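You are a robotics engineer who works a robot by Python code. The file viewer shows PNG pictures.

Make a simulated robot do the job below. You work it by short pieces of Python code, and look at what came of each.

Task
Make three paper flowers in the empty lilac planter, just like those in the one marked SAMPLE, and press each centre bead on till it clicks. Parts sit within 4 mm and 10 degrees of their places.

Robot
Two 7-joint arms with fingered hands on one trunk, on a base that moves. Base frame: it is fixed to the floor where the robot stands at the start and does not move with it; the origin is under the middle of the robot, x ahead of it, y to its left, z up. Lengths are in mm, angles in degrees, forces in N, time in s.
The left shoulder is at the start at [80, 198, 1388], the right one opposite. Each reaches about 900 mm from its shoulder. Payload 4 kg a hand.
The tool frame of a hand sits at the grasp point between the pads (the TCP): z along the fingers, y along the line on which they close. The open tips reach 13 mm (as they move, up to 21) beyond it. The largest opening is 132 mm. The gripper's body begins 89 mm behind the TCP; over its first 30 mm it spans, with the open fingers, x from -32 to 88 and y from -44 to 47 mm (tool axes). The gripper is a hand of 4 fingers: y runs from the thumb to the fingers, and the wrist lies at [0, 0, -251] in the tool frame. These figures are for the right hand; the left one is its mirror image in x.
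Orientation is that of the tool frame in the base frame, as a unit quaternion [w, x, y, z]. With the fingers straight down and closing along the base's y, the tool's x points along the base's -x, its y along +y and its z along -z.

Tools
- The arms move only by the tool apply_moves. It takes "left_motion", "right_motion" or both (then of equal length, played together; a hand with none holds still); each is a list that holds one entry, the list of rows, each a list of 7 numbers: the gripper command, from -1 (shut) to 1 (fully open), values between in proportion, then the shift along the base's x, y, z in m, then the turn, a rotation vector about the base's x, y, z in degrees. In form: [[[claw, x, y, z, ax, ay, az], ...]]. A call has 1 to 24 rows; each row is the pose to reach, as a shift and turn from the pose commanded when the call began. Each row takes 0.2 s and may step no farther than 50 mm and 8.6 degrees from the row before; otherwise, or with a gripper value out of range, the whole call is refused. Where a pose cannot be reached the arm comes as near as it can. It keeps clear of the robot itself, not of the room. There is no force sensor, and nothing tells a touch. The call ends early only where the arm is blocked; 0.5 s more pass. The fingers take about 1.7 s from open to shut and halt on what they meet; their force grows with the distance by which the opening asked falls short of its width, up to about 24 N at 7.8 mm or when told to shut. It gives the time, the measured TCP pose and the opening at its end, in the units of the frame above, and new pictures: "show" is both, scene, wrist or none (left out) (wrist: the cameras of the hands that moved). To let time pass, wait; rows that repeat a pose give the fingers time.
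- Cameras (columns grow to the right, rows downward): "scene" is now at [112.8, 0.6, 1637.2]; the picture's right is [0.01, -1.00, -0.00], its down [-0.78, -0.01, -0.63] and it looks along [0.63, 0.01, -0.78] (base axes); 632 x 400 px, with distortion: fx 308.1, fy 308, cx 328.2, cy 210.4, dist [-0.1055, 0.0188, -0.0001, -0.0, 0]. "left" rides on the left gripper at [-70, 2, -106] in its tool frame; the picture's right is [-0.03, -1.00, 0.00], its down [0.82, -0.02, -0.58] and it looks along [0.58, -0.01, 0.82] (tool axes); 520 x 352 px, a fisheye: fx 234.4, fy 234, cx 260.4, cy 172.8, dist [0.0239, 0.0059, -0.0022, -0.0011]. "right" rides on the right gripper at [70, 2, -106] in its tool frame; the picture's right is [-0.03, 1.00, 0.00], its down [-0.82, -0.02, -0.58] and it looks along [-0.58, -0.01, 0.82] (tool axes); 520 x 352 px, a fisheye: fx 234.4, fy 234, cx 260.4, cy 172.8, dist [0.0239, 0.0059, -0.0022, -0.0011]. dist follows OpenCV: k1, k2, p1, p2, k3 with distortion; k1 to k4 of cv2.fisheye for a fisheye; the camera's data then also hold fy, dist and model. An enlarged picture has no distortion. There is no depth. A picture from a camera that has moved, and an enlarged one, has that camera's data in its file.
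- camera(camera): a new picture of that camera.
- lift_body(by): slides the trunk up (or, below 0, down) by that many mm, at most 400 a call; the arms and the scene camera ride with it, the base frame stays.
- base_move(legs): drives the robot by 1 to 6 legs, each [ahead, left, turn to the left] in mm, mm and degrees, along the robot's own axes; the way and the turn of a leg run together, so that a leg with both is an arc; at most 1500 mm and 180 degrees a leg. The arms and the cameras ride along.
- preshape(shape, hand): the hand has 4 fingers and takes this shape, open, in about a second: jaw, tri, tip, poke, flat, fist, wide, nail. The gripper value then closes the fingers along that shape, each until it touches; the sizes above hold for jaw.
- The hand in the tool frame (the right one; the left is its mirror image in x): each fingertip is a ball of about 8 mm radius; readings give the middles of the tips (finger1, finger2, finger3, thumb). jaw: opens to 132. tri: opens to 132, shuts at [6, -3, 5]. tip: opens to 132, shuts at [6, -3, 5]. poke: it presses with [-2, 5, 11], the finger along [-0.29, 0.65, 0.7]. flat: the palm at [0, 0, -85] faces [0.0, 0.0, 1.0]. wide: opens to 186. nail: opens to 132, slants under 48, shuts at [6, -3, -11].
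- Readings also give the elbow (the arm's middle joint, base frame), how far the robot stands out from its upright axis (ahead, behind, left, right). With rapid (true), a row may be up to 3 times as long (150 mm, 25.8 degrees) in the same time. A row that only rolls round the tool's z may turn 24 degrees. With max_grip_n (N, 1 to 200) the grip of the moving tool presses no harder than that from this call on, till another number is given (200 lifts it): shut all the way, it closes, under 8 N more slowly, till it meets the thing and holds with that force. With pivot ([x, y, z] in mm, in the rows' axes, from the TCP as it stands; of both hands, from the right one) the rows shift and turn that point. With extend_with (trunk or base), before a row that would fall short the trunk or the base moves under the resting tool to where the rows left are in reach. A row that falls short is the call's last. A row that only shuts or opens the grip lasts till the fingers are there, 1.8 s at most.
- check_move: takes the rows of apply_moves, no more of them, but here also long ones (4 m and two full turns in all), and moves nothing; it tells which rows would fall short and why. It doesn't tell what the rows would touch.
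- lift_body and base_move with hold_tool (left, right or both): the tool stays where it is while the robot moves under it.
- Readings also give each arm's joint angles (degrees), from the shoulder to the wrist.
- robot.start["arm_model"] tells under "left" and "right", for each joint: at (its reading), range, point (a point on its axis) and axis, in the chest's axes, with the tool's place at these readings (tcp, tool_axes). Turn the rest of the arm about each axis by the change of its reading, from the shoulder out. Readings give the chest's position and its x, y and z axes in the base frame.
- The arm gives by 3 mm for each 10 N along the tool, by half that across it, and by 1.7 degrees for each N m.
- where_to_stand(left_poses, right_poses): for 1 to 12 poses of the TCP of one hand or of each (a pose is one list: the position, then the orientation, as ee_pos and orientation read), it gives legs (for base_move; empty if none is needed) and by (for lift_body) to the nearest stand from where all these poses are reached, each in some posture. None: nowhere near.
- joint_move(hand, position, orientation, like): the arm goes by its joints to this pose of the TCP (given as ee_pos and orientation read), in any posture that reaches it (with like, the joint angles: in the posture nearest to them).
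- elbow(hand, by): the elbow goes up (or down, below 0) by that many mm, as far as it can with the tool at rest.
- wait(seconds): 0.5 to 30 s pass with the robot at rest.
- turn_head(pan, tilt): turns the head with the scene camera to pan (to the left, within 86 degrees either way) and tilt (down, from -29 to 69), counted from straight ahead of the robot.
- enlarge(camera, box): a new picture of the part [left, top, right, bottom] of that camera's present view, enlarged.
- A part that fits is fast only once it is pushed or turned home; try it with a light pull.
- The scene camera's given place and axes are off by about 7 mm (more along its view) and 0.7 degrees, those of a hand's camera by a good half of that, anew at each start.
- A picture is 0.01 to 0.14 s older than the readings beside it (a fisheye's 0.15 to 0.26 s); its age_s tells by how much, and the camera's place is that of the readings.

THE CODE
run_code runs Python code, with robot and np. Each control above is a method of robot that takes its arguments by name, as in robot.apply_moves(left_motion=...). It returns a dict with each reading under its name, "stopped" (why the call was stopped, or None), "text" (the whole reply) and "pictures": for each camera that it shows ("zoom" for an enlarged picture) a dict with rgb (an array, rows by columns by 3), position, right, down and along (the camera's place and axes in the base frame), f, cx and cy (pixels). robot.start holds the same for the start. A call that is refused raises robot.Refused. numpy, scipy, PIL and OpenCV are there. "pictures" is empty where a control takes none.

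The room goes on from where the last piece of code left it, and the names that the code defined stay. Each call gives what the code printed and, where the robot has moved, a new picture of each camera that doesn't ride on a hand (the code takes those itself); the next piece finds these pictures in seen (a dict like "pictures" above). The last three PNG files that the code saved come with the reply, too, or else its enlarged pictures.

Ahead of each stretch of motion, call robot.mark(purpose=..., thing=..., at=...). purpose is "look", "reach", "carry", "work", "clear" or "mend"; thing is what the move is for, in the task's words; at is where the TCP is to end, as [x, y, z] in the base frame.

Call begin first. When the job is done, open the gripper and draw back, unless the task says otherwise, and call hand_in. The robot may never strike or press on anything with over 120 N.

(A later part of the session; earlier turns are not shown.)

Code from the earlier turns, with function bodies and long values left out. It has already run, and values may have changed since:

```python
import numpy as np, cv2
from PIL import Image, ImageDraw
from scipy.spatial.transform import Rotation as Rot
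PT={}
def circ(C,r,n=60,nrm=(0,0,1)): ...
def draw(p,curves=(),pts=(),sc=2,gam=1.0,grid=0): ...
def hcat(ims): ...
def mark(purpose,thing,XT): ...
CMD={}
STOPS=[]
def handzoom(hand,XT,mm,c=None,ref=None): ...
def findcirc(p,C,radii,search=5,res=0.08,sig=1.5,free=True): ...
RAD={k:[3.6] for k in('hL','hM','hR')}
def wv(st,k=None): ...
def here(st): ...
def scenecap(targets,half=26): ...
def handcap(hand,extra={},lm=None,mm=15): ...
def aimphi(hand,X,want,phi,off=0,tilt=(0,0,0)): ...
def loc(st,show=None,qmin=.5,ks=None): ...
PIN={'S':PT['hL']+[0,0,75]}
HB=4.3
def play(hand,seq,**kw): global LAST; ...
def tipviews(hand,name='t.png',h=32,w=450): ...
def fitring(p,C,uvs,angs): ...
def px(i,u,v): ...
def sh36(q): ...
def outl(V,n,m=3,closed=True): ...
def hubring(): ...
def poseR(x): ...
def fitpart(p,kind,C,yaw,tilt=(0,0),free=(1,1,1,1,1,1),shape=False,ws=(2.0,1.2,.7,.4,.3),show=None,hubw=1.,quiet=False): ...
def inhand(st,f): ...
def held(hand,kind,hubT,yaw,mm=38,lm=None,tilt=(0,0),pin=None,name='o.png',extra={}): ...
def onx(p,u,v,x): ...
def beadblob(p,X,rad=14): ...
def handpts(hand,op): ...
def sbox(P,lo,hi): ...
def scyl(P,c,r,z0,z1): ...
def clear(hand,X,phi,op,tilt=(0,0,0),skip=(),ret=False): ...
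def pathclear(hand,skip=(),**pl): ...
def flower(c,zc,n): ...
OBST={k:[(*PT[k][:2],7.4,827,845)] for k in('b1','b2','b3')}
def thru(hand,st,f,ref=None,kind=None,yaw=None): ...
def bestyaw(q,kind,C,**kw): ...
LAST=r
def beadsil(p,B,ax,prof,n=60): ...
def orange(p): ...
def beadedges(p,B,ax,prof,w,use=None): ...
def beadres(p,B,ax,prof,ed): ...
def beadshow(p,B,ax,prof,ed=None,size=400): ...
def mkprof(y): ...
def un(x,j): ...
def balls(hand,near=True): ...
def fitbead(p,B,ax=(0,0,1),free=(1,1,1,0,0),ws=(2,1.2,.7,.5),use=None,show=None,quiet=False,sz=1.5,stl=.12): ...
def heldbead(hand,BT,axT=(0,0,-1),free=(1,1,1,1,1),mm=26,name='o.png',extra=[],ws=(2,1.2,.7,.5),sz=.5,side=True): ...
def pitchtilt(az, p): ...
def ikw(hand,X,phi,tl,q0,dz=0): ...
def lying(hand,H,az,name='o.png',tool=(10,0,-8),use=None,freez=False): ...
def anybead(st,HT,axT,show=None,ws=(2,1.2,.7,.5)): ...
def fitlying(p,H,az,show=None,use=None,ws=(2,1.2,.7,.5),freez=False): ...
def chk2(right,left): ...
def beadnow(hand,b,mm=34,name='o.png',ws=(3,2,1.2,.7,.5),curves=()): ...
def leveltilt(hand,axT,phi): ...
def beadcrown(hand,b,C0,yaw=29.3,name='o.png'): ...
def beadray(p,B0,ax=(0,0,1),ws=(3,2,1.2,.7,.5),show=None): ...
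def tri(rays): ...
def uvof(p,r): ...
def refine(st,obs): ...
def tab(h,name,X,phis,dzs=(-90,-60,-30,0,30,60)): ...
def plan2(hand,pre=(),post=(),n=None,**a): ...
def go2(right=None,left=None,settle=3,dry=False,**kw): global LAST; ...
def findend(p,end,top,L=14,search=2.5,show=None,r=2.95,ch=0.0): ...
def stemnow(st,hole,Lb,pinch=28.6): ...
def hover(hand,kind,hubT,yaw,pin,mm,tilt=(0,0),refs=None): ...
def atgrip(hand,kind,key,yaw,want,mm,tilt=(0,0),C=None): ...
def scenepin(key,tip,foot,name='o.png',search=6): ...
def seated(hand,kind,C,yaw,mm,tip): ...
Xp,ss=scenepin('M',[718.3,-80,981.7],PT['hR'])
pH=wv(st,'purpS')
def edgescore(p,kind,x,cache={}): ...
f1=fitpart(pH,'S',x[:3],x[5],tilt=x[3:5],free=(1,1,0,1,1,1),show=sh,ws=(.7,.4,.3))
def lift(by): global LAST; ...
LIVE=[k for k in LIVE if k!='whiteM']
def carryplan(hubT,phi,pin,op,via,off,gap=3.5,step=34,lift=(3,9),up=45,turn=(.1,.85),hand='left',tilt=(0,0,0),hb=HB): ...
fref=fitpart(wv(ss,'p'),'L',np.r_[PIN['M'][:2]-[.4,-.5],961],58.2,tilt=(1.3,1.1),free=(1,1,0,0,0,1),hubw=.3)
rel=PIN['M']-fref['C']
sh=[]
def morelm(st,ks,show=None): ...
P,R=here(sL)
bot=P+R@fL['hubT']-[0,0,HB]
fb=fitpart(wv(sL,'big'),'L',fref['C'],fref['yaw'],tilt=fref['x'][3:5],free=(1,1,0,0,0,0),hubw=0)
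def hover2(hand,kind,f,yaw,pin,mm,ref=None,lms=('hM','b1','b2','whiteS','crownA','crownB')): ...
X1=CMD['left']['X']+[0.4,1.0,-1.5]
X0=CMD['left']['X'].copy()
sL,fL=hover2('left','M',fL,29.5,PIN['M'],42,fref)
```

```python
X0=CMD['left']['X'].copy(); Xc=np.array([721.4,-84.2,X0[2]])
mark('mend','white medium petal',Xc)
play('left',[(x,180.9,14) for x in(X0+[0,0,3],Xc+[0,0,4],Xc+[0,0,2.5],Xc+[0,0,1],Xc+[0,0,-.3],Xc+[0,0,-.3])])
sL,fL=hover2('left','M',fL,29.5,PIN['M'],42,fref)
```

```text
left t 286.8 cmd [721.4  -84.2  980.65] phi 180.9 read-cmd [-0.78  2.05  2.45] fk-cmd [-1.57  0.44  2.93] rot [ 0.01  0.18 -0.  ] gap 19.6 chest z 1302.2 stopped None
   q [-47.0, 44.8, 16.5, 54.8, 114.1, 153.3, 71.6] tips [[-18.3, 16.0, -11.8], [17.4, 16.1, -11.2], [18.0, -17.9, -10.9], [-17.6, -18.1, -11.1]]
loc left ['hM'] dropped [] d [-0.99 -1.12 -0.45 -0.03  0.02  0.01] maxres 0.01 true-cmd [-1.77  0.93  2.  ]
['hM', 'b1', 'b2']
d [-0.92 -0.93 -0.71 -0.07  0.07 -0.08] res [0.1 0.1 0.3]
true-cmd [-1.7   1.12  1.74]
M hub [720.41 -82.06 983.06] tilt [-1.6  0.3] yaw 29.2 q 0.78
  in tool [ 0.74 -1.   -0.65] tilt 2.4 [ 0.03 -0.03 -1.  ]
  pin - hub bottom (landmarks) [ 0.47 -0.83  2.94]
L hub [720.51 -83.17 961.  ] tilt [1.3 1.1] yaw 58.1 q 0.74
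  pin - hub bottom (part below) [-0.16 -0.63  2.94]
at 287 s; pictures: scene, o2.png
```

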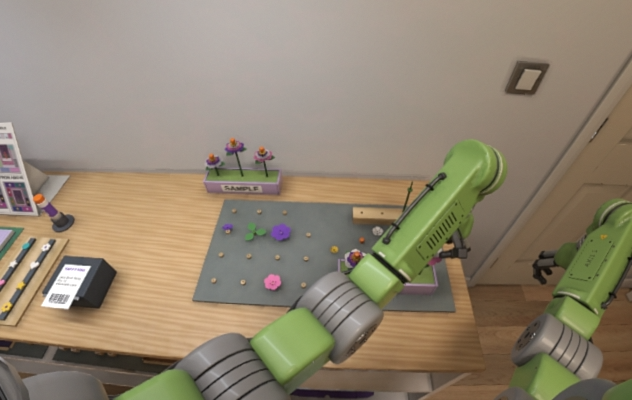

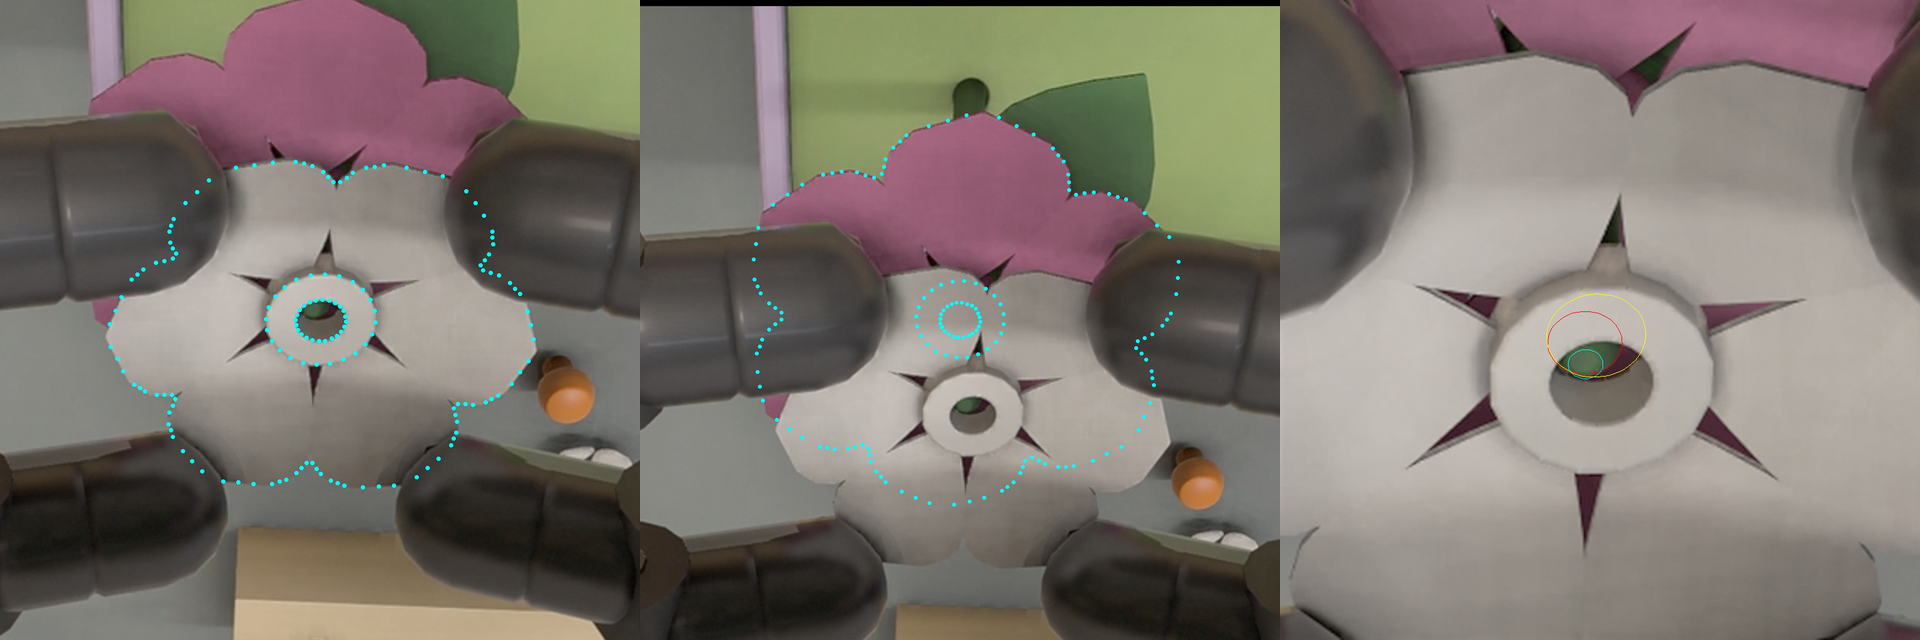

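```python
X0=CMD['left']['X'].copy()
seq=[(X0+d,181.1,14) for d in([0,-.2,-4],[-.1,-.2,-9],[-.2,0,-13.5],[-.2,0,-16.4])]
mark('carry','white medium petal',seq[-1][0]); play('left',seq+[(seq[-1][0],181.1,34)],max_grip_n=4)
st,f=seated('left','M',[720.3,-82.3,965.5],29.5,36,PIN['M'])
cand=[s for s in STOPS if s['hand']=='scene' and 'purpS' in s['z']]; print(len(cand))
for s in cand[-3:-1]:
    try: g=fitpart(wv(s,'purpS'),'S',[873,442.7,833],35,tilt=(-.7,17),free=(1,1,0,1,1,1),ws=(1.5,1,.7,.5)); d=g['C']-wv(s,'purpS')['position']; dh=f1['C']-pH['position']; print(tri([(wv(s,'purpS')['position'],d/np.linalg.norm(d)),(pH['position'],dh/np.linalg.norm(dh))]))
    except Exception as e: print(e)
```

```text
left t 288.9 cmd [721.2  -84.2  964.25] phi 181.1 read-cmd [-0.67  1.3   1.65] fk-cmd [-1.14  0.94  3.46] rot [ 0.13  0.2  -0.2 ] gap 32.9 chest z 1302.2 stopped None
   q [-47.0, 44.8, 13.6, 56.2, 117.2, 149.5, 74.8] tips [[-17.6, 25.0, -11.0], [17.8, 24.5, -10.8], [18.3, -25.4, -9.8], [-18.3, -24.3, -10.9]]
loc left ['hM', 'crownB'] dropped [] d [-0.49 -0.63  0.52 -0.01  0.01 -0.1 ] maxres 0.01 true-cmd [-1.16  0.67  2.16]
M hub [720.56 -83.65 965.99] tilt [1.6 1.5] yaw 29.6 q 0.93
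  in tool [0.51 0.12 0.44] tilt 3.5 [ 0.05  0.03 -1.  ]
0
at 289 s; pictures: scene, o2.png
```

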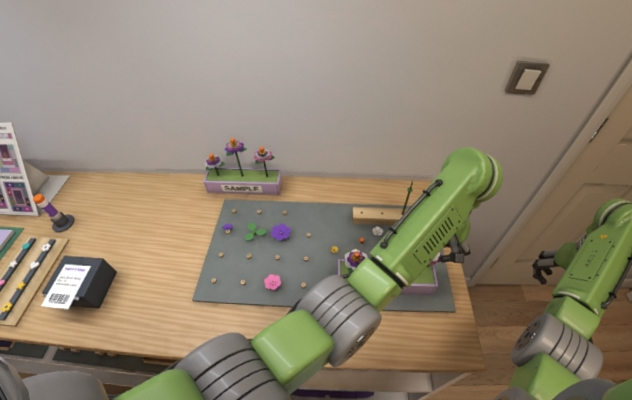

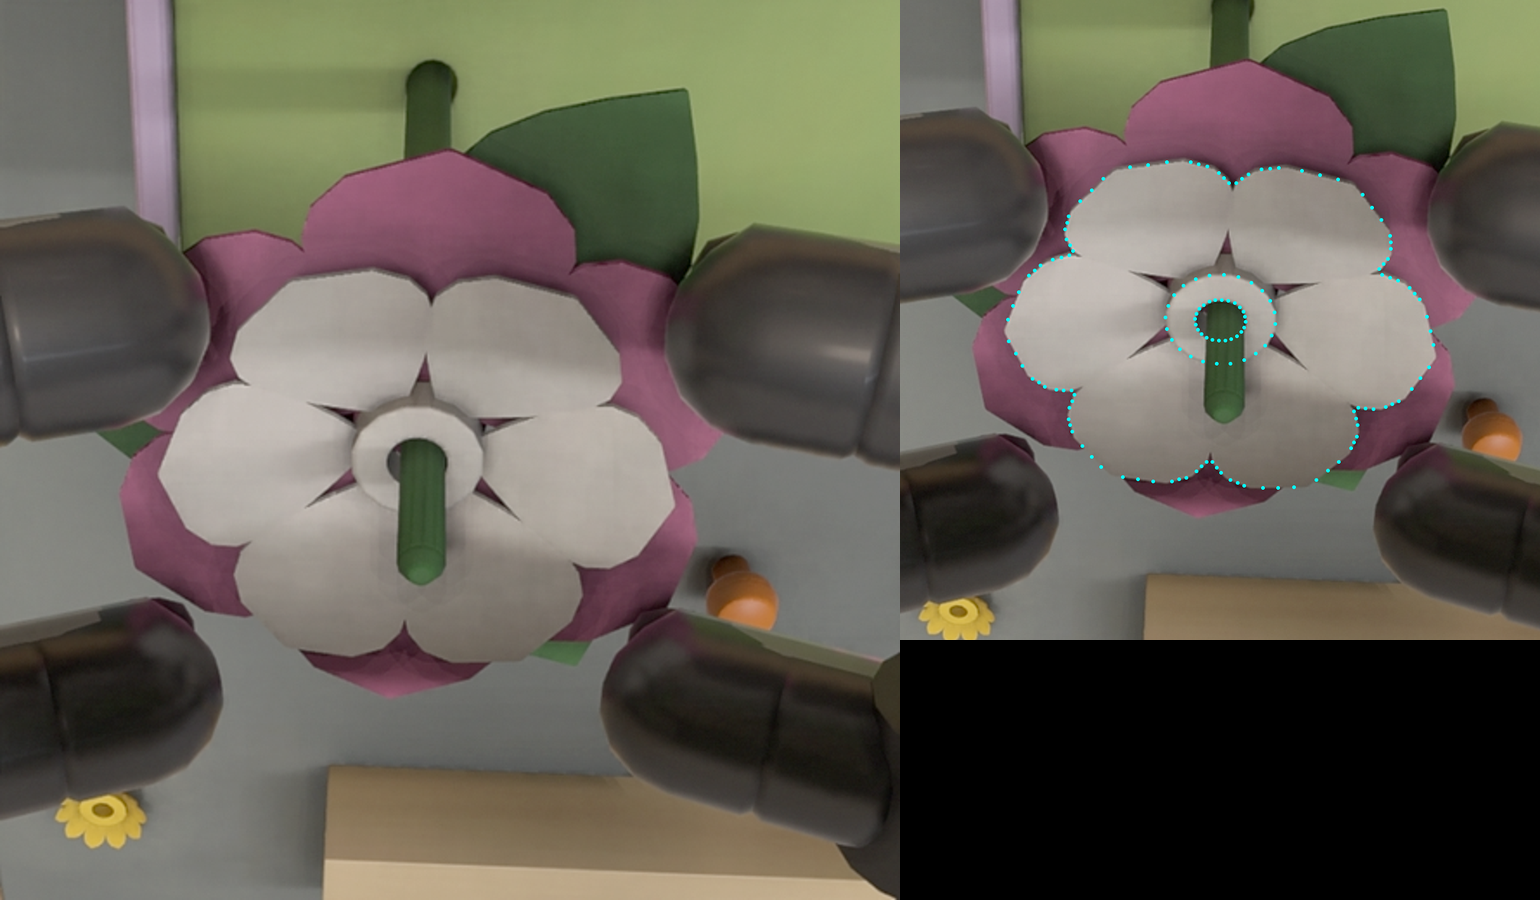

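```python
OBST['flM']=flower((720,-82),952,3)
ssP=scenecap({'purpS':np.array([870,444,834.]),**{k:PT[k] for k in ['leafA','purpL','pinkM','crownA']}},22); ssP=loc(ssP,ks=['leafA','purpL','pinkM','crownA'])
pS=wv(ssP,'purpS'); sh=[]; g=fitpart(pS,'S',[873,442.7,833],35,tilt=(-.7,17),free=(1,1,0,1,1,1),ws=(1.5,1,.7,.5),show=sh)
u=lambda v:v/np.linalg.norm(v); CP_,res=tri([(pS['position'],u(g['C']-pS['position'])),(pH['position'],u(f1['C']-pH['position']))]); print(CP_,res); sh[0].save('o2.png')
PT['purpS']=CP_; Rp=f1['R']; con=CP_+Rp@Rot.from_euler('z',-35,degrees=True).as_matrix()@[-2,0,3.2]; print('contact',con)
qL=LAST['left_joint angles']
for t in(0,8,10,12,14,17):
    tl=np.array([0,t,0.]); X=aimphi('left',con,(18,0,-4.7),179,0,tl); print(t,X.round(1),ikw('left',X,179,tl,qL,-58),clear('left',X,179,38,tl,skip=['purpS'],ret=True)[:3])
```

```text
loc scene ['leafA', 'purpL', 'pinkM', 'crownA'] dropped [] d [ 0.08  0.06  0.05 -0.   -0.02  0.01] maxres 0.03
S hub [873.06 442.21 833.  ] tilt [-1.  17.3] yaw 35.0 q 0.89
[872.76 442.11 833.41] [0.07, 0.07]
contact [871.79 442.15 837.05]
0 [853.8 442.5 832.4] ([11, 38, 6, 55, 138, 122, 35], 0.0) [(-0.8, 'leafA', 'finger'), (14.1, 'peg6', 'finger'), (45.8, 'peg5', 'finger')]
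8 [853.3 442.5 834.9] ([10, 50, 1, 40, 136, 123, 35], 0.0) [(-0.6, 'leafA', 'finger'), (14.6, 'peg6', 'finger'), (47.8, 'peg5', 'finger')]
10 [853.2 442.5 835.6] ([10, 54, -2, 36, 137, 121, 36], 0.0) [(-0.6, 'leafA', 'finger'), (14.7, 'peg6', 'finger'), (48.5, 'peg5', 'finger')]
12 [853.2 442.5 836.2] ([10, 60, -6, 29, 138, 117, 39], 0.0) [(-0.6, 'leafA', 'finger'), (14.8, 'peg6', 'finger'), (49.2, 'peg5', 'finger')]
14 [853.2 442.5 836.8] ([10, 70, -12, 19, 142, 110, 43], 2.6) [(-0.6, 'leafA', 'finger'), (14.9, 'peg6', 'finger'), (47.2, 'sam', 'body')]
17 [853.2 442.5 837.8] ([9, 70, -12, 19, 140, 113, 42], 12.2) [(-0.6, 'leafA', 'finger'), (15.1, 'peg6', 'finger'), (38.3, 'sam', 'body')]
at 289 s; pictures: o2.png
```

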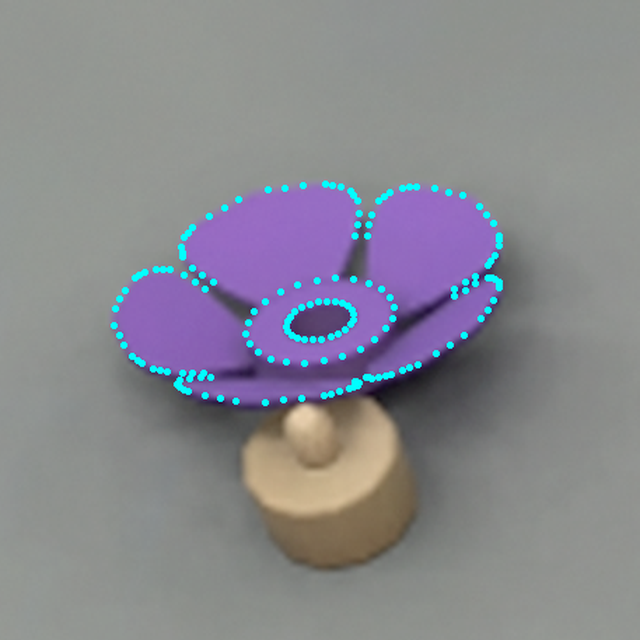

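```python
tlP=np.array([0,11.,0]); XG=aimphi('left',con,(18,0,-4.7),179,np.array([-1.7,0.6,2.2]),tlP)
X0=CMD['left']['X'].copy()
plL=dict(pre=[(X0+[0,0,7],34),(X0+[0,0,21],34)],wps=[X0+[0,0,46],np.array([760,130,1000.]),XG+[0,-40,80],XG+[4,0,40],XG+[1,0,6]],post=[(XG+[.3,0,1.5],38),(XG,38)],phi=179,tilt=tlP,op=38,step=48,rad=30,turn=(.2,.8))
pathclear('left',skip=['purpS','leafA'],**{k:v for k,v in plL.items() if k not in('pre','post')}); go2(left=plL,dry=True)
mark('reach','purple small petal',XG); go2(left=plL,settle=3)
sL,fL=atgrip('left','S','purpS',35,(20,0,-1.3),32,tilt=(-.8,17))
Xp,ss=scenepin('M',PIN['M'],PT['hR'])
```

```text
15 rows; [(6.6, 'flM', 'finger', [721.0, -84.0, 971.0]), (17.9, 'peg6', 'finger', [856.0, 442.0, 840.0]), (44.1, 'flS', 'finger', [757.0, 109.0, 1000.0]), (51.7, 'peg5', 'finger', [856.0, 442.0, 840.0])]
19 rows every row is in reach
left 
left t 293.9 cmd [854.92 441.87 833.68] phi 179 read-cmd [-3.12  1.84  1.02] fk-cmd [-3.56  2.16  2.81] rot [-0.09 -0.01 -0.03] gap 37.4 chest z 1302.1 stopped None
   q [9.9, 51.5, 6.5, 28.5, 137.3, 119.8, 37.0] tips [[-17.3, 27.7, -10.2], [17.2, 26.5, -11.3], [18.3, -27.5, -10.5], [-17.6, -26.6, -10.5]]
loc left ['purpL'] dropped [] d [-0.11 -0.95  0.86 -0.03 -0.   -0.  ] maxres 0.01 true-cmd [-3.23  0.89  1.89]
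S hub [872.48 441.93 833.34] tilt [-1.1 17.8] yaw 35.1 q 0.96
  in tool [20.84  0.45 -1.79] tilt 6.9 [ 0.12 -0.02 -0.99]
loc scene ['hM', 'crownA', 'crownB', 'whiteS', 'pinkM', 'leafA', 'purpL'] dropped [] d [ 0.17  0.2   0.03 -0.   -0.01  0.01] maxres 0.05
pin [720.73 -83.03 981.7 ] q 0.96 dr -0.02
at 294 s; pictures: scene, o2.png, o.png
```

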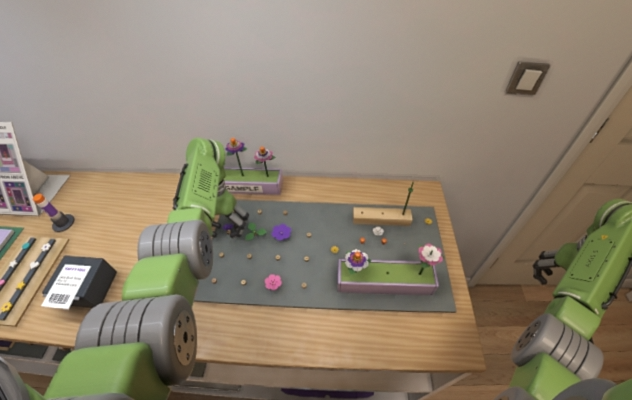

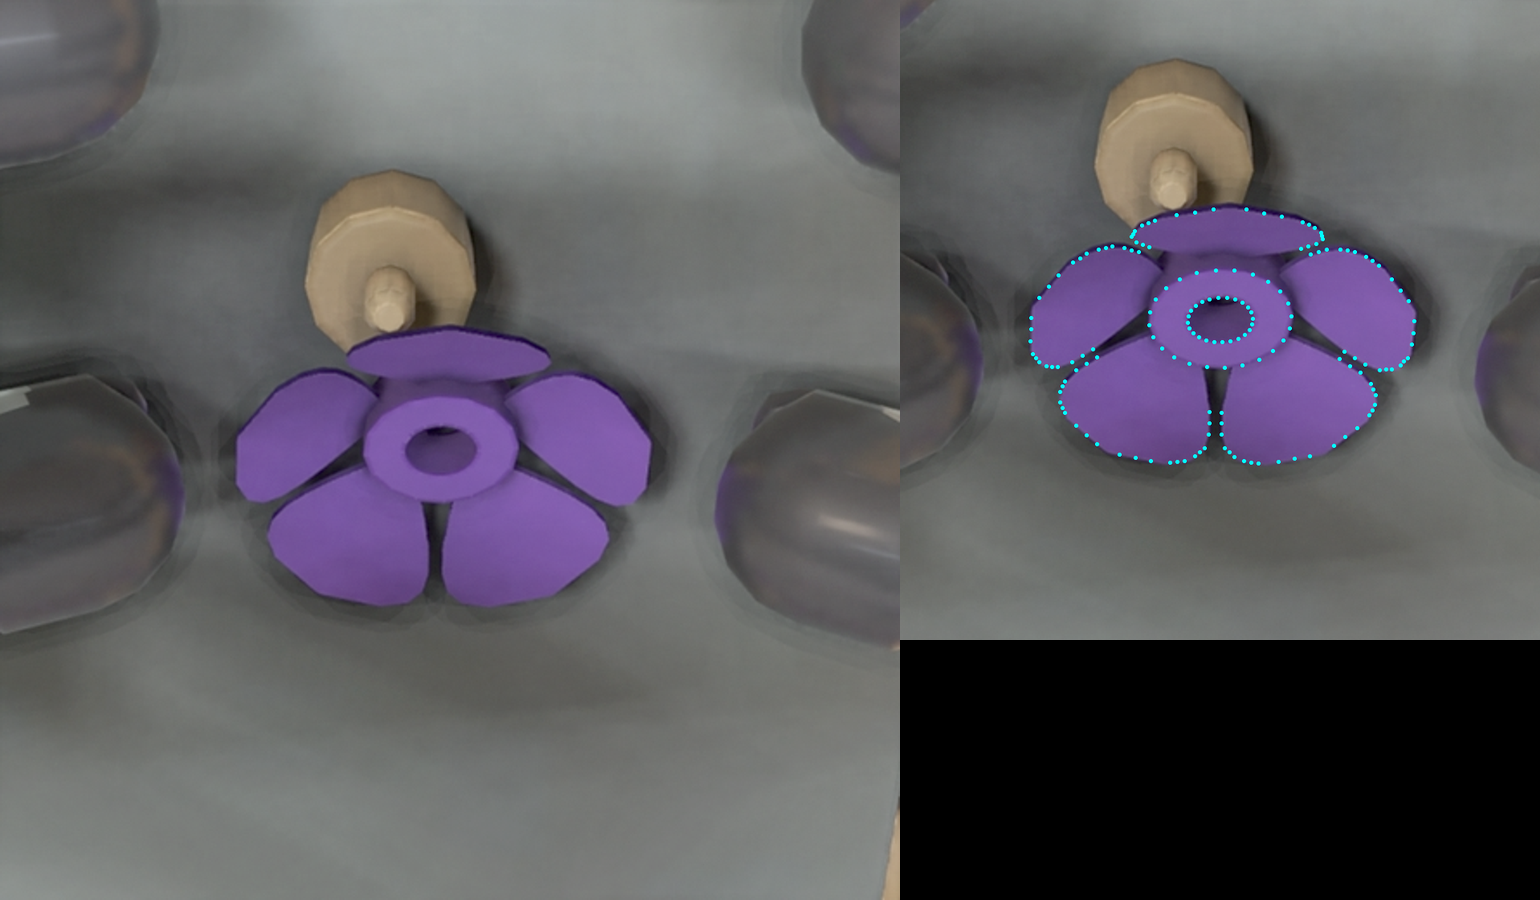

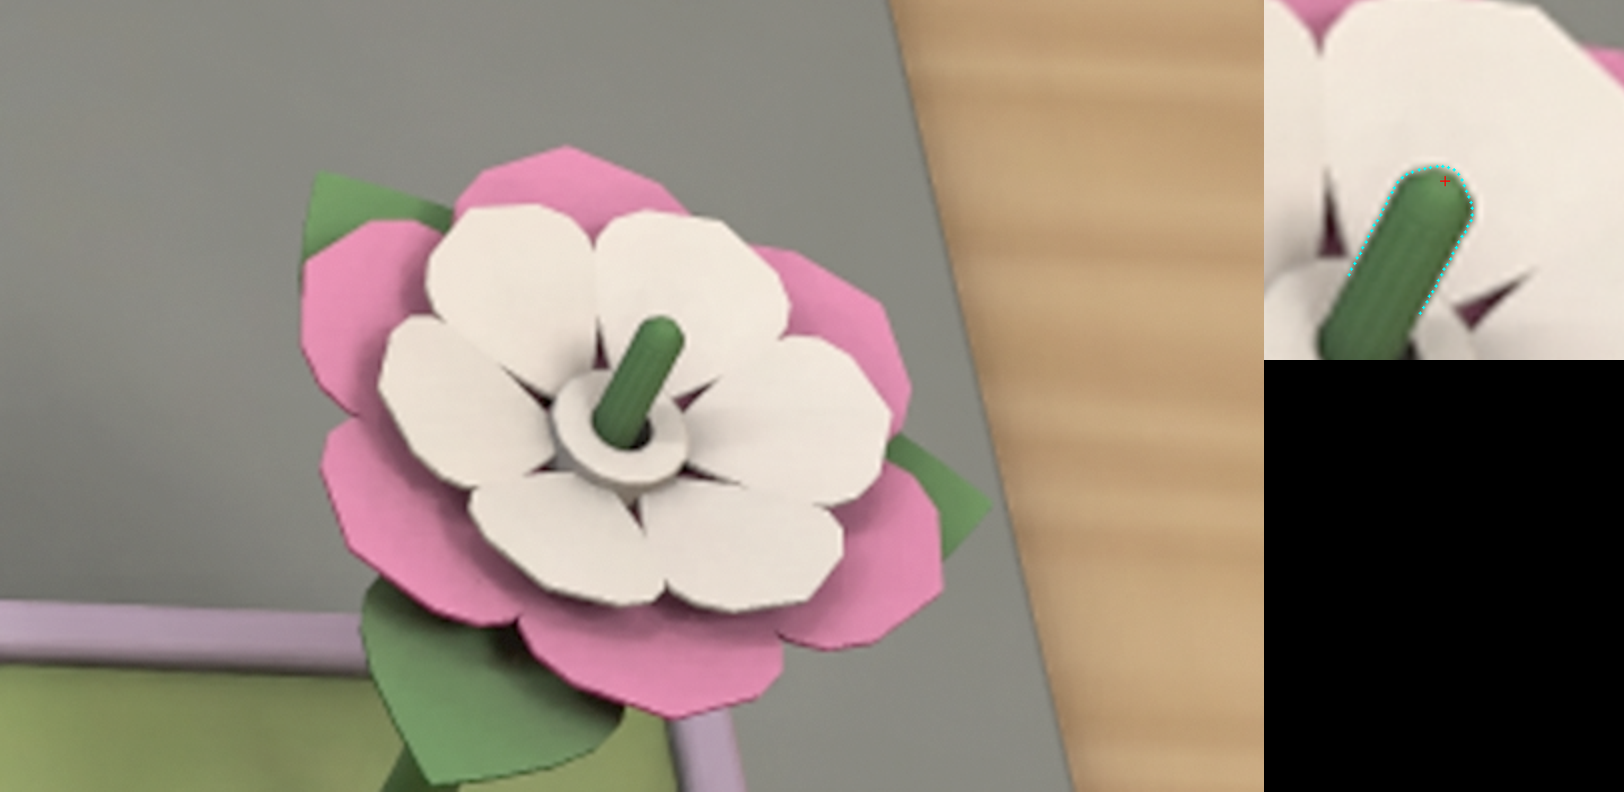

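```python
PIN['M']=Xp.copy(); fref=fitpart(wv(ss,'p'),'M',np.r_[PIN['M'][:2]-[.2,-.3],965.5],29.5,tilt=(1.3,1.1),free=(1,1,0,0,0,1),hubw=.3); fref['kind']='M'
X1=CMD['left']['X']+[0.9,-.2,.3]
play('left',[(X1,179,31),(X1,179,31),(X1,179,14)],max_grip_n=3)
sL,fL=atgrip('left','S','purpS',35,(20,0,-1.3),32,tilt=(-.8,16))
```

```text
M hub [720.55 -83.38 965.5 ] tilt [1.3 1.1] yaw 29.5 q 0.96
left t 299.9 cmd [855.82 441.67 833.98] phi 179 read-cmd [-2.96  1.62  1.02] fk-cmd [-2.73  1.39  3.76] rot [-0.07 -0.12 -0.03] gap 19.4 chest z 1302.2 stopped None
   q [9.8, 52.2, 6.0, 28.1, 137.6, 119.4, 37.4] tips [[-17.5, 13.3, -12.0], [18.2, 19.3, -10.9], [17.8, -20.2, -11.7], [-17.8, -16.5, -11.8]]
loc left ['purpL'] dropped [] d [ 0.45 -1.36  1.94 -0.05 -0.    0.01] maxres 0.01 true-cmd [-2.51  0.26  2.97]
S hub [872.32 442.11 833.57] tilt [-0.4 18. ] yaw 34.6 q 0.85
  in tool [19.29 -0.53 -0.29] tilt 7.1 [ 0.12 -0.01 -0.99]
at 300 s; pictures: scene, o2.png
```

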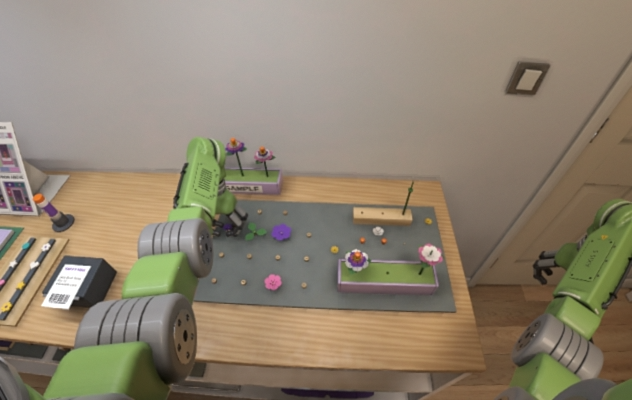

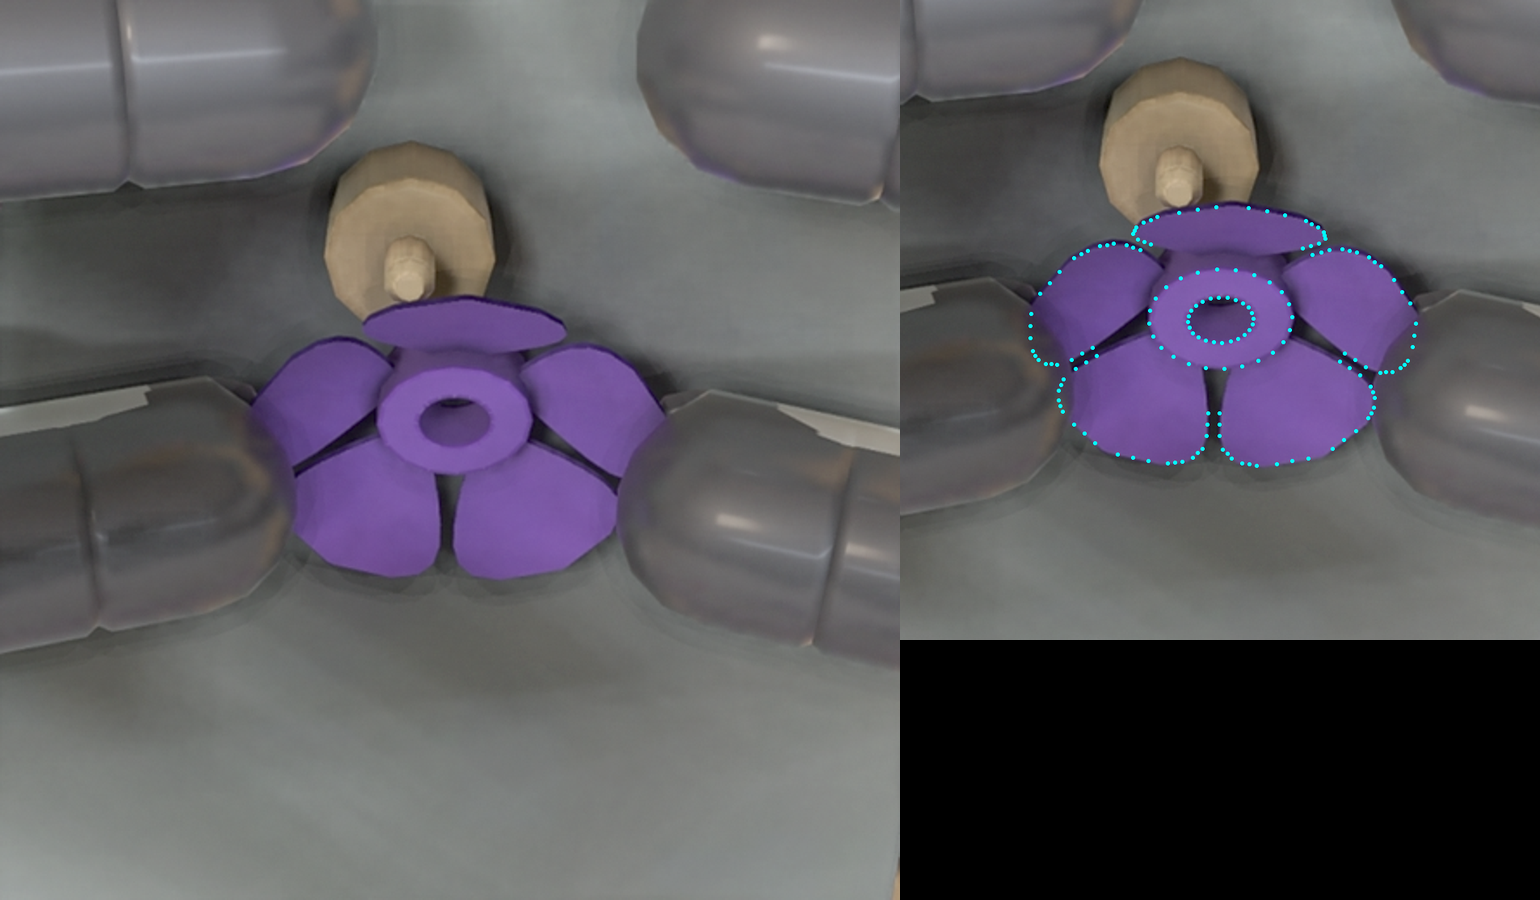

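```python
X0=CMD['left']['X'].copy(); mark('carry','purple small petal',[705,-75,986])
play('left',[(X0+d,179,14) for d in([.4,0,2],[1,0,5],[1.3,0,7.5],[1.3,0,7.5],[1.3,0,7.5])])
sL,fL=atgrip('left','S','purpS',35,(19.3,-.5,-.3),32,tilt=(-.8,16),C=PT['purpS']+[1,0,6.5])
```

```text
left t 301.4 cmd [857.12 441.67 841.48] phi 179 read-cmd [-0.97 -0.02  0.32] fk-cmd [-2.76  1.    2.13] rot [-0.09 -0.01 -0.03] gap 17.7 chest z 1302.1 stopped None
   q [9.7, 52.4, 6.6, 27.9, 136.9, 120.5, 36.8] tips [[-17.9, 13.3, -11.9], [18.1, 18.2, -10.8], [18.9, -18.4, -10.2], [-18.0, -15.6, -12.2]]
loc left ['purpL'] dropped [] d [-0.65 -1.36  0.86 -0.03  0.   -0.02] maxres 0.01 true-cmd [-1.61 -1.38  1.18]
S hub [881.01 441.95 826.71] tilt [8.9 6.5] yaw 36.2 q 0.56
  in tool [28.04 -2.19 10.8 ] tilt 10.0 [-0.07  0.16 -0.98]
at 302 s; pictures: scene, o2.png
```

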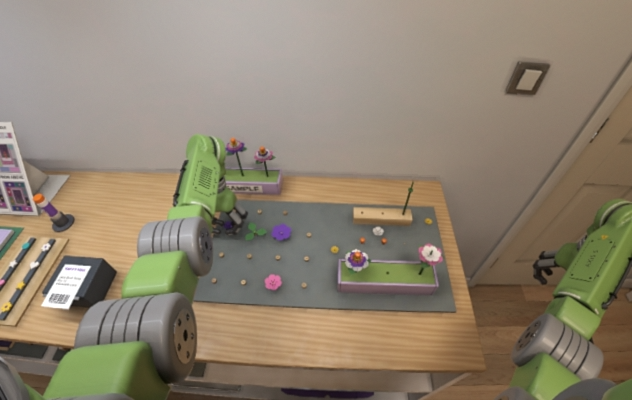

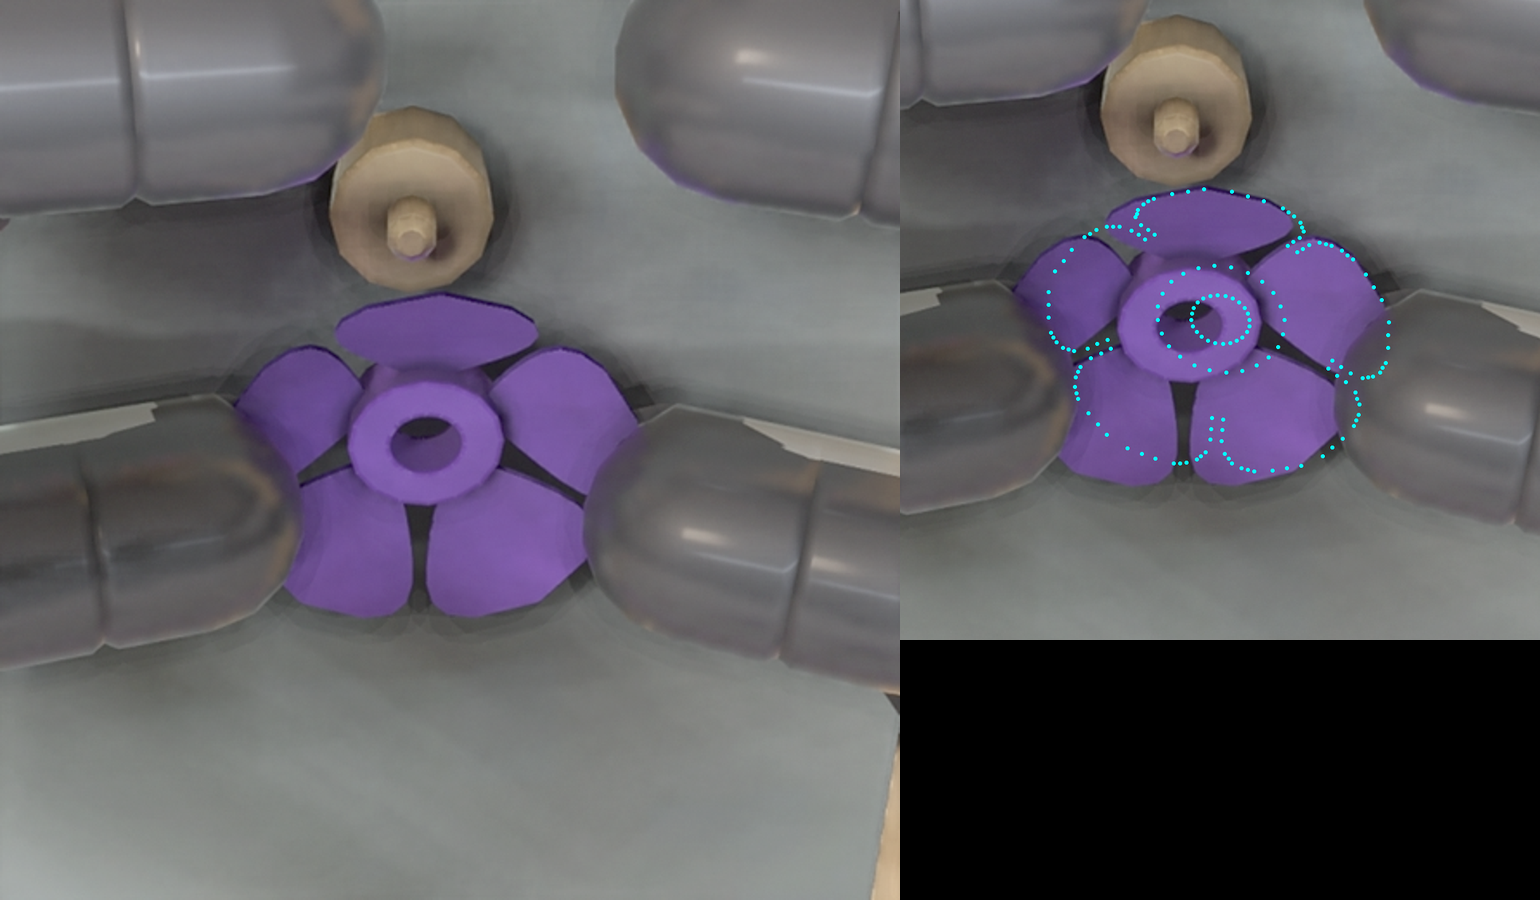

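```python
P,R=here(sL); sh=[]
fL=fitpart(wv(sL,'big'),'S',P+R@[19.5,1.3,-1.],35,tilt=(0,11),show=sh); fL['hubT']=inhand(sL,fL); fL['axT']=R.T@fL['R'][:,2]; sh[0].save('o2.png')
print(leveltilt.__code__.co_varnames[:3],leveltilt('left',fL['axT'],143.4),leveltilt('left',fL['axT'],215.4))
tab('left','hR',(705,-72,987),(143.4,215.4),dzs=(-58,))
```

```text
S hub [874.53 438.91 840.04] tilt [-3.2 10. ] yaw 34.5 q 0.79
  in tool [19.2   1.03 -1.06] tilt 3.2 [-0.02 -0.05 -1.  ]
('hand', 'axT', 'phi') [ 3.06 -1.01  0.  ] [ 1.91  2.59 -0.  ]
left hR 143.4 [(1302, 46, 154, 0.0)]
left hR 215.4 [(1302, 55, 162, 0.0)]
at 302 s; pictures: o2.png
```

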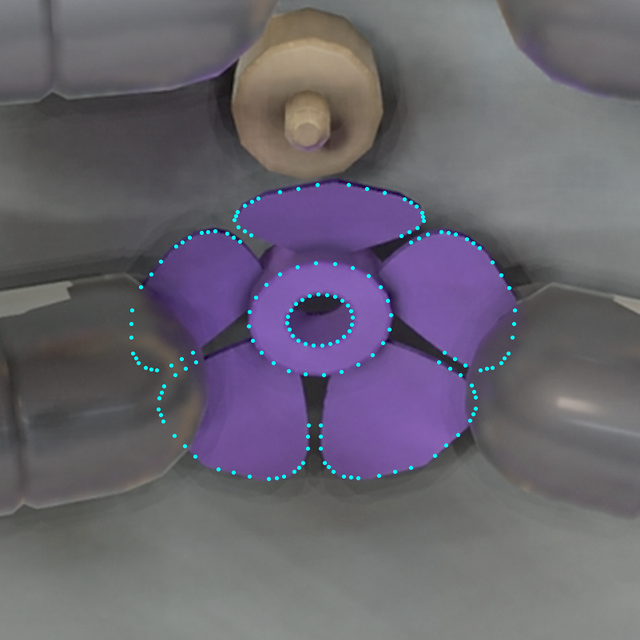

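```python
OBST.pop('purpS',None); OFFH=np.array([-1.2,0.7,1.7]); tlC=np.array([2.5,0,0.])
plL,Xv=carryplan(fL['hubT'],143.9,PIN['M'],14,[(810,300,965),(730,70,1004)],OFFH,step=42,tilt=tlC,lift=(5,),up=40)
mark('carry','purple small petal',Xv); go2(left=plL,settle=3)
sL,fL=hover2('left','S',fL,-0.6,PIN['M'],42,fref)
print('cmd for settled offset',aimphi('left',PIN['M']+[0,0,HB],fL['hubT'],143.9,OFFH,tlC).round(2))
```

```text
17 rows; [(16.0, 'leafA', 'finger', [857.0, 442.0, 847.0]), (17.0, 'peg6', 'finger', [857.0, 442.0, 847.0]), (17.3, 'flM', 'finger', [707.0, -72.0, 992.0]), (42.5, 'flS', 'finger', [742.0, 105.0, 998.0])]
19 rows every row is in reach
left 
left t 306.8 cmd [707.02 -71.55 987.27] phi 143.9 read-cmd [-3.37  0.38  0.13] fk-cmd [-3.56  0.91  1.26] rot [ 0.16 -0.11 -0.07] gap 14.2 chest z 1300.7 stopped None
   q [-47.7, 37.0, 35.5, 41.3, 111.9, 154.9, 33.6] tips [[-17.7, 14.6, -10.6], [18.0, 15.9, -9.7], [18.6, -14.8, -11.4], [-18.8, -14.8, -10.7]]
loc left ['hM', 'crownA', 'crownB'] dropped [] d [-0.05 -0.77  1.09 -0.11 -0.11 -0.06] maxres 0.02 true-cmd [-3.41 -0.39  1.22]
['hM', 'b1', 'crownA', 'crownB']
d [-0.05 -0.74  1.11 -0.12 -0.1  -0.06] res [0.1 0.6 0.2 0.2]
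true-cmd [-3.41 -0.36  1.24]
S hub [718.49 -85.   988.72] tilt [-1. -1.] yaw 70.7 q 0.76
  in tool [19.72  1.76 -0.73] tilt 3.6 [-0.05 -0.04 -1.  ]
  pin - hub bottom (landmarks) [ 2.17  2.05 -2.72]
M hub [720.62 -83.37 965.5 ] tilt [1.3 1.1] yaw 29.5 q 0.74
  pin - hub bottom (part below) [ 2.23  2.05 -2.72]
cmd for settled offset [707.03 -70.66 984.14]
at 307 s; pictures: scene, o2.png
```

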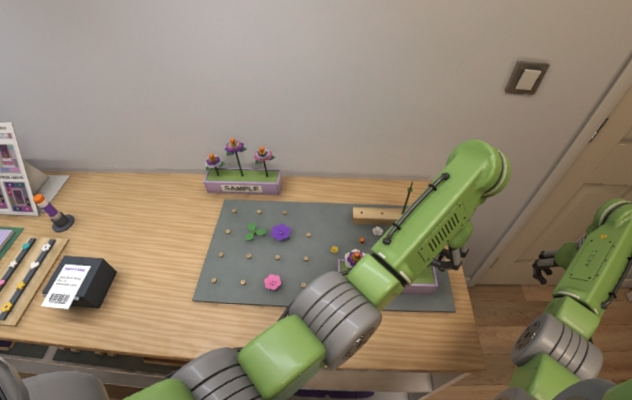

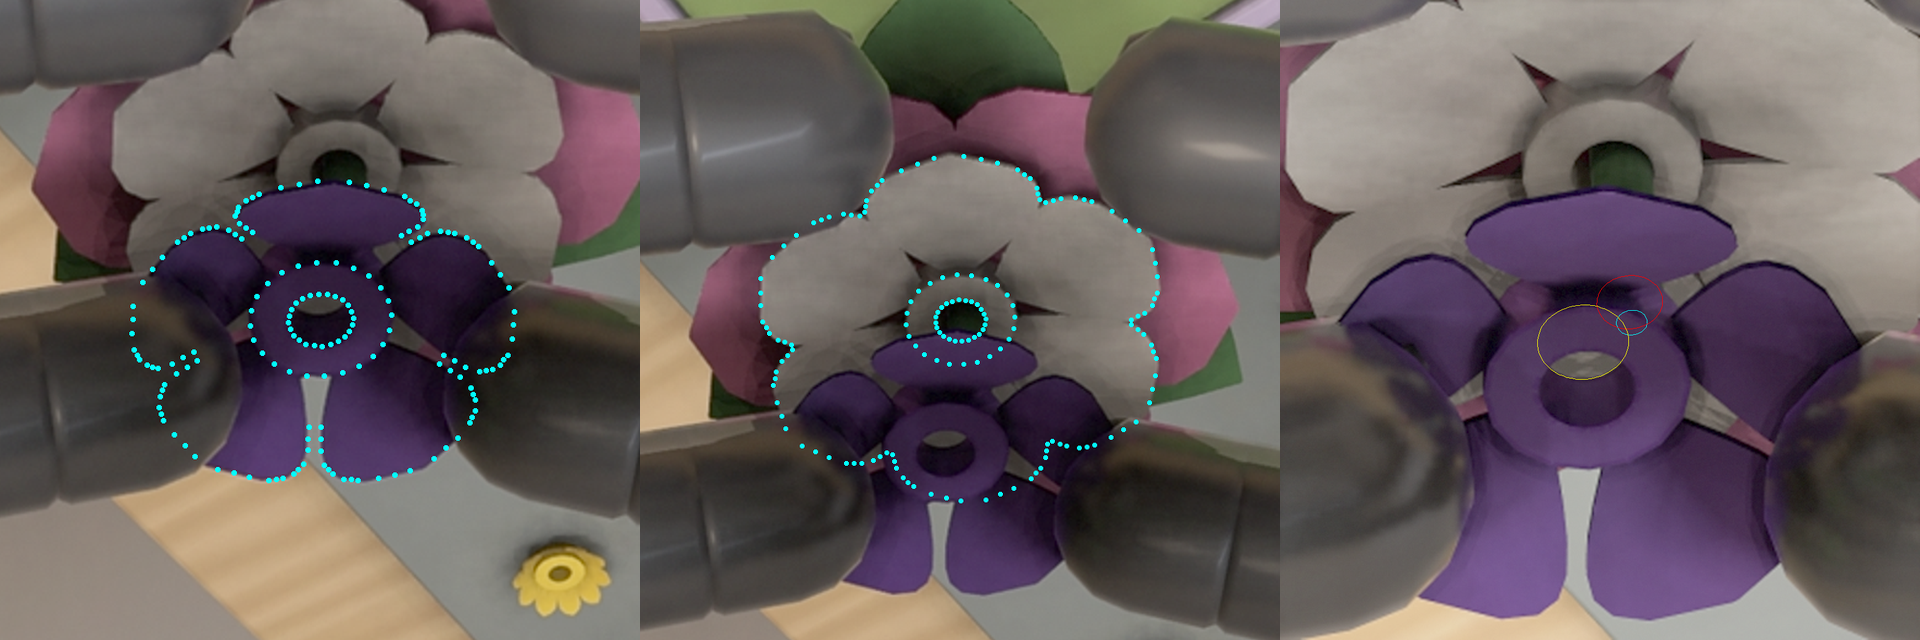

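```python
X1=np.array([707.8,-70.6,985.5]); play('left',[(X1,144.3,14)]*4)
sL,fL=hover2('left','S',fL,-0.6,PIN['M'],42,fref)
```

```text
left t 308.5 cmd [707.8 -70.6 985.5] phi 144.3 read-cmd [-0.86  1.75  1.  ] fk-cmd [-2.46  1.9   0.7 ] rot [ 0.16 -0.11  0.05] gap 14.2 chest z 1300.7 stopped None
   q [-47.4, 37.1, 34.9, 41.6, 112.2, 154.6, 34.1] tips [[-17.7, 14.6, -10.6], [18.4, 15.3, -10.4], [18.3, -16.5, -10.6], [-18.8, -14.8, -10.7]]
loc left ['hM', 'crownA', 'crownB'] dropped [] d [-1.47 -1.29 -0.36 -0.02 -0.01 -0.06] maxres 0.02 true-cmd [-2.33  0.46  0.64]
['hM', 'b1', 'crownA', 'crownB']
d [-1.47 -1.27 -0.37 -0.03 -0.   -0.06] res [0.1 0.7 0.3 0.1]
true-cmd [-2.33  0.48  0.63]
S hub [720.24 -82.66 986.97] tilt [-0.9 -0.2] yaw 71.1 q 0.73
  in tool [19.28  1.51 -1.38] tilt 3.5 [-0.04 -0.05 -1.  ]
  pin - hub bottom (landmarks) [ 0.47 -0.3  -0.97]
M hub [720.69 -83.31 965.5 ] tilt [1.3 1.1] yaw 29.5 q 0.74
  pin - hub bottom (part below) [ 0.61 -0.23 -0.97]
at 308 s; pictures: scene, o2.png
```

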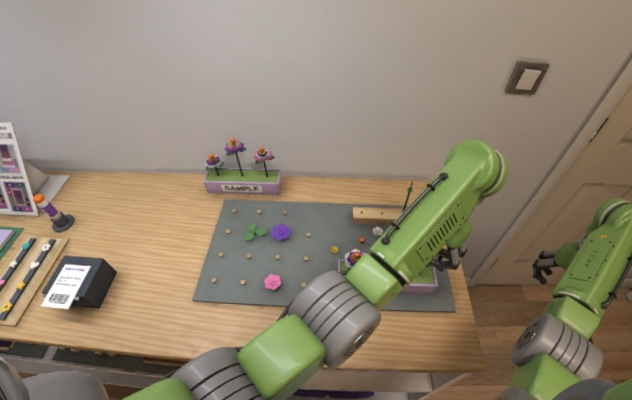

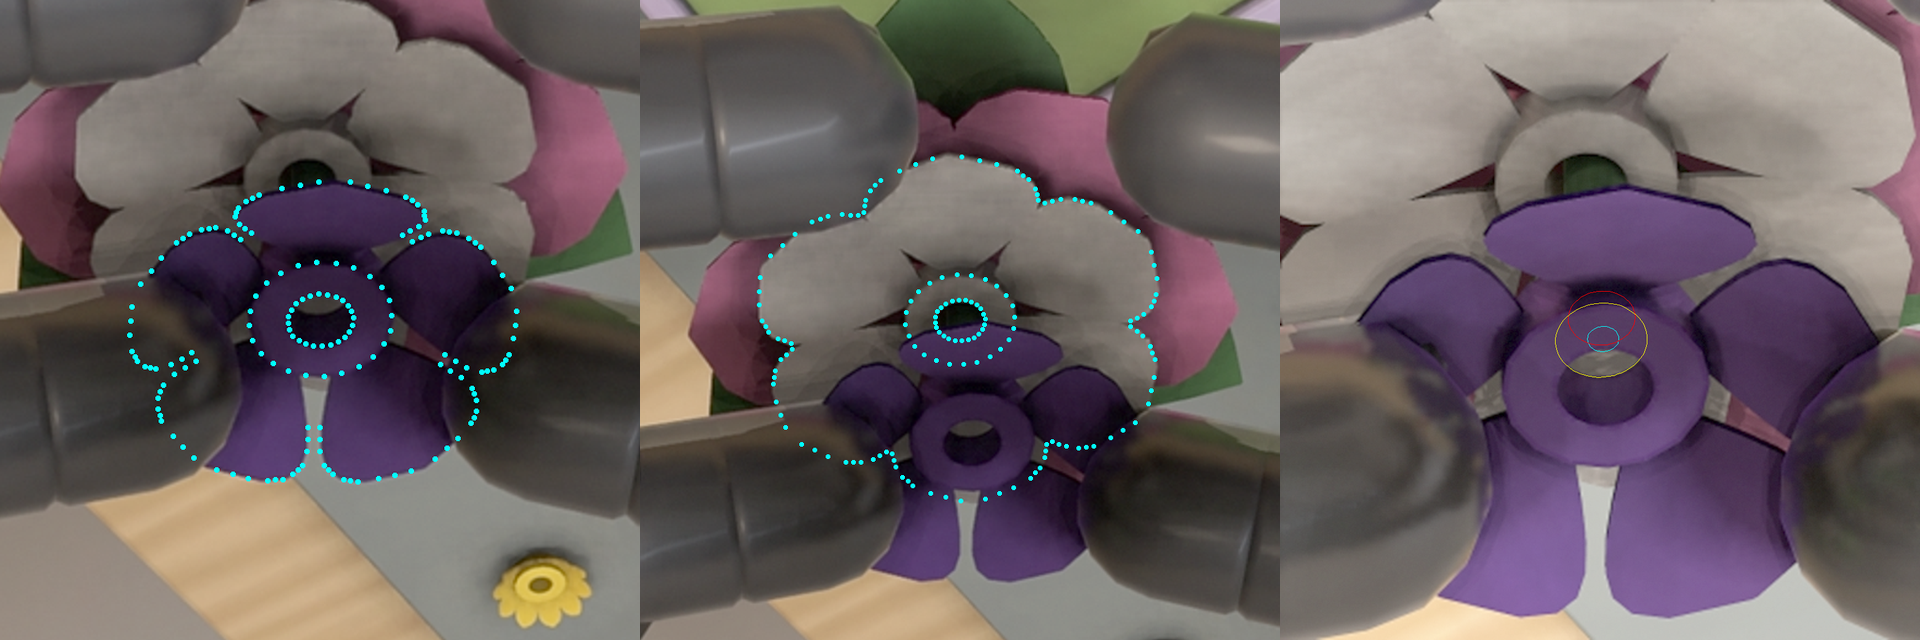

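```python
X0=CMD['left']['X'].copy()
play('left',[(X0+d,144.5,14) for d in([0,-.3,-2],[0,-.3,-4.5],[0,-.3,-4.5],[0,-.3,-4.5])])
sL,fL=hover2('left','S',fL,-0.6,PIN['M'],42,fref)
```

```text
left t 309.5 cmd [707.8 -70.9 981. ] phi 144.5 read-cmd [-1.47  2.7   0.3 ] fk-cmd [-1.52  3.09  0.19] rot [ 0.16 -0.1  -0.05] gap 14.1 chest z 1300.7 stopped None
   q [-47.3, 37.0, 33.9, 42.4, 112.9, 153.7, 34.7] tips [[-17.7, 14.6, -10.6], [18.4, 15.3, -10.4], [18.3, -16.5, -10.6], [-18.8, -14.8, -10.7]]
loc left ['hM', 'crownA', 'crownB'] dropped [] d [-0.06 -0.95  0.08 -0.07  0.01 -0.14] maxres 0.02 true-cmd [-1.53  1.75  0.38]
['hM', 'b1', 'crownA', 'crownB']
d [-0.05 -0.94  0.11 -0.07  0.02 -0.14] res [0.1 0.6 0.2 0.1]
true-cmd [-1.52  1.77  0.41]
S hub [720.52 -81.2  983.16] tilt [-0.3  1.7] yaw 71.3 q 0.74
  in tool [18.56  1.42 -2.27] tilt 3.4 [-0.   -0.06 -1.  ]
  pin - hub bottom (landmarks) [ 0.33 -1.8   2.84]
M hub [720.56 -82.3  965.5 ] tilt [1.3 1.1] yaw 29.5 q 0.71
  pin - hub bottom (part below) [ 0.34 -0.72  2.84]
at 310 s; pictures: scene, o2.png
```

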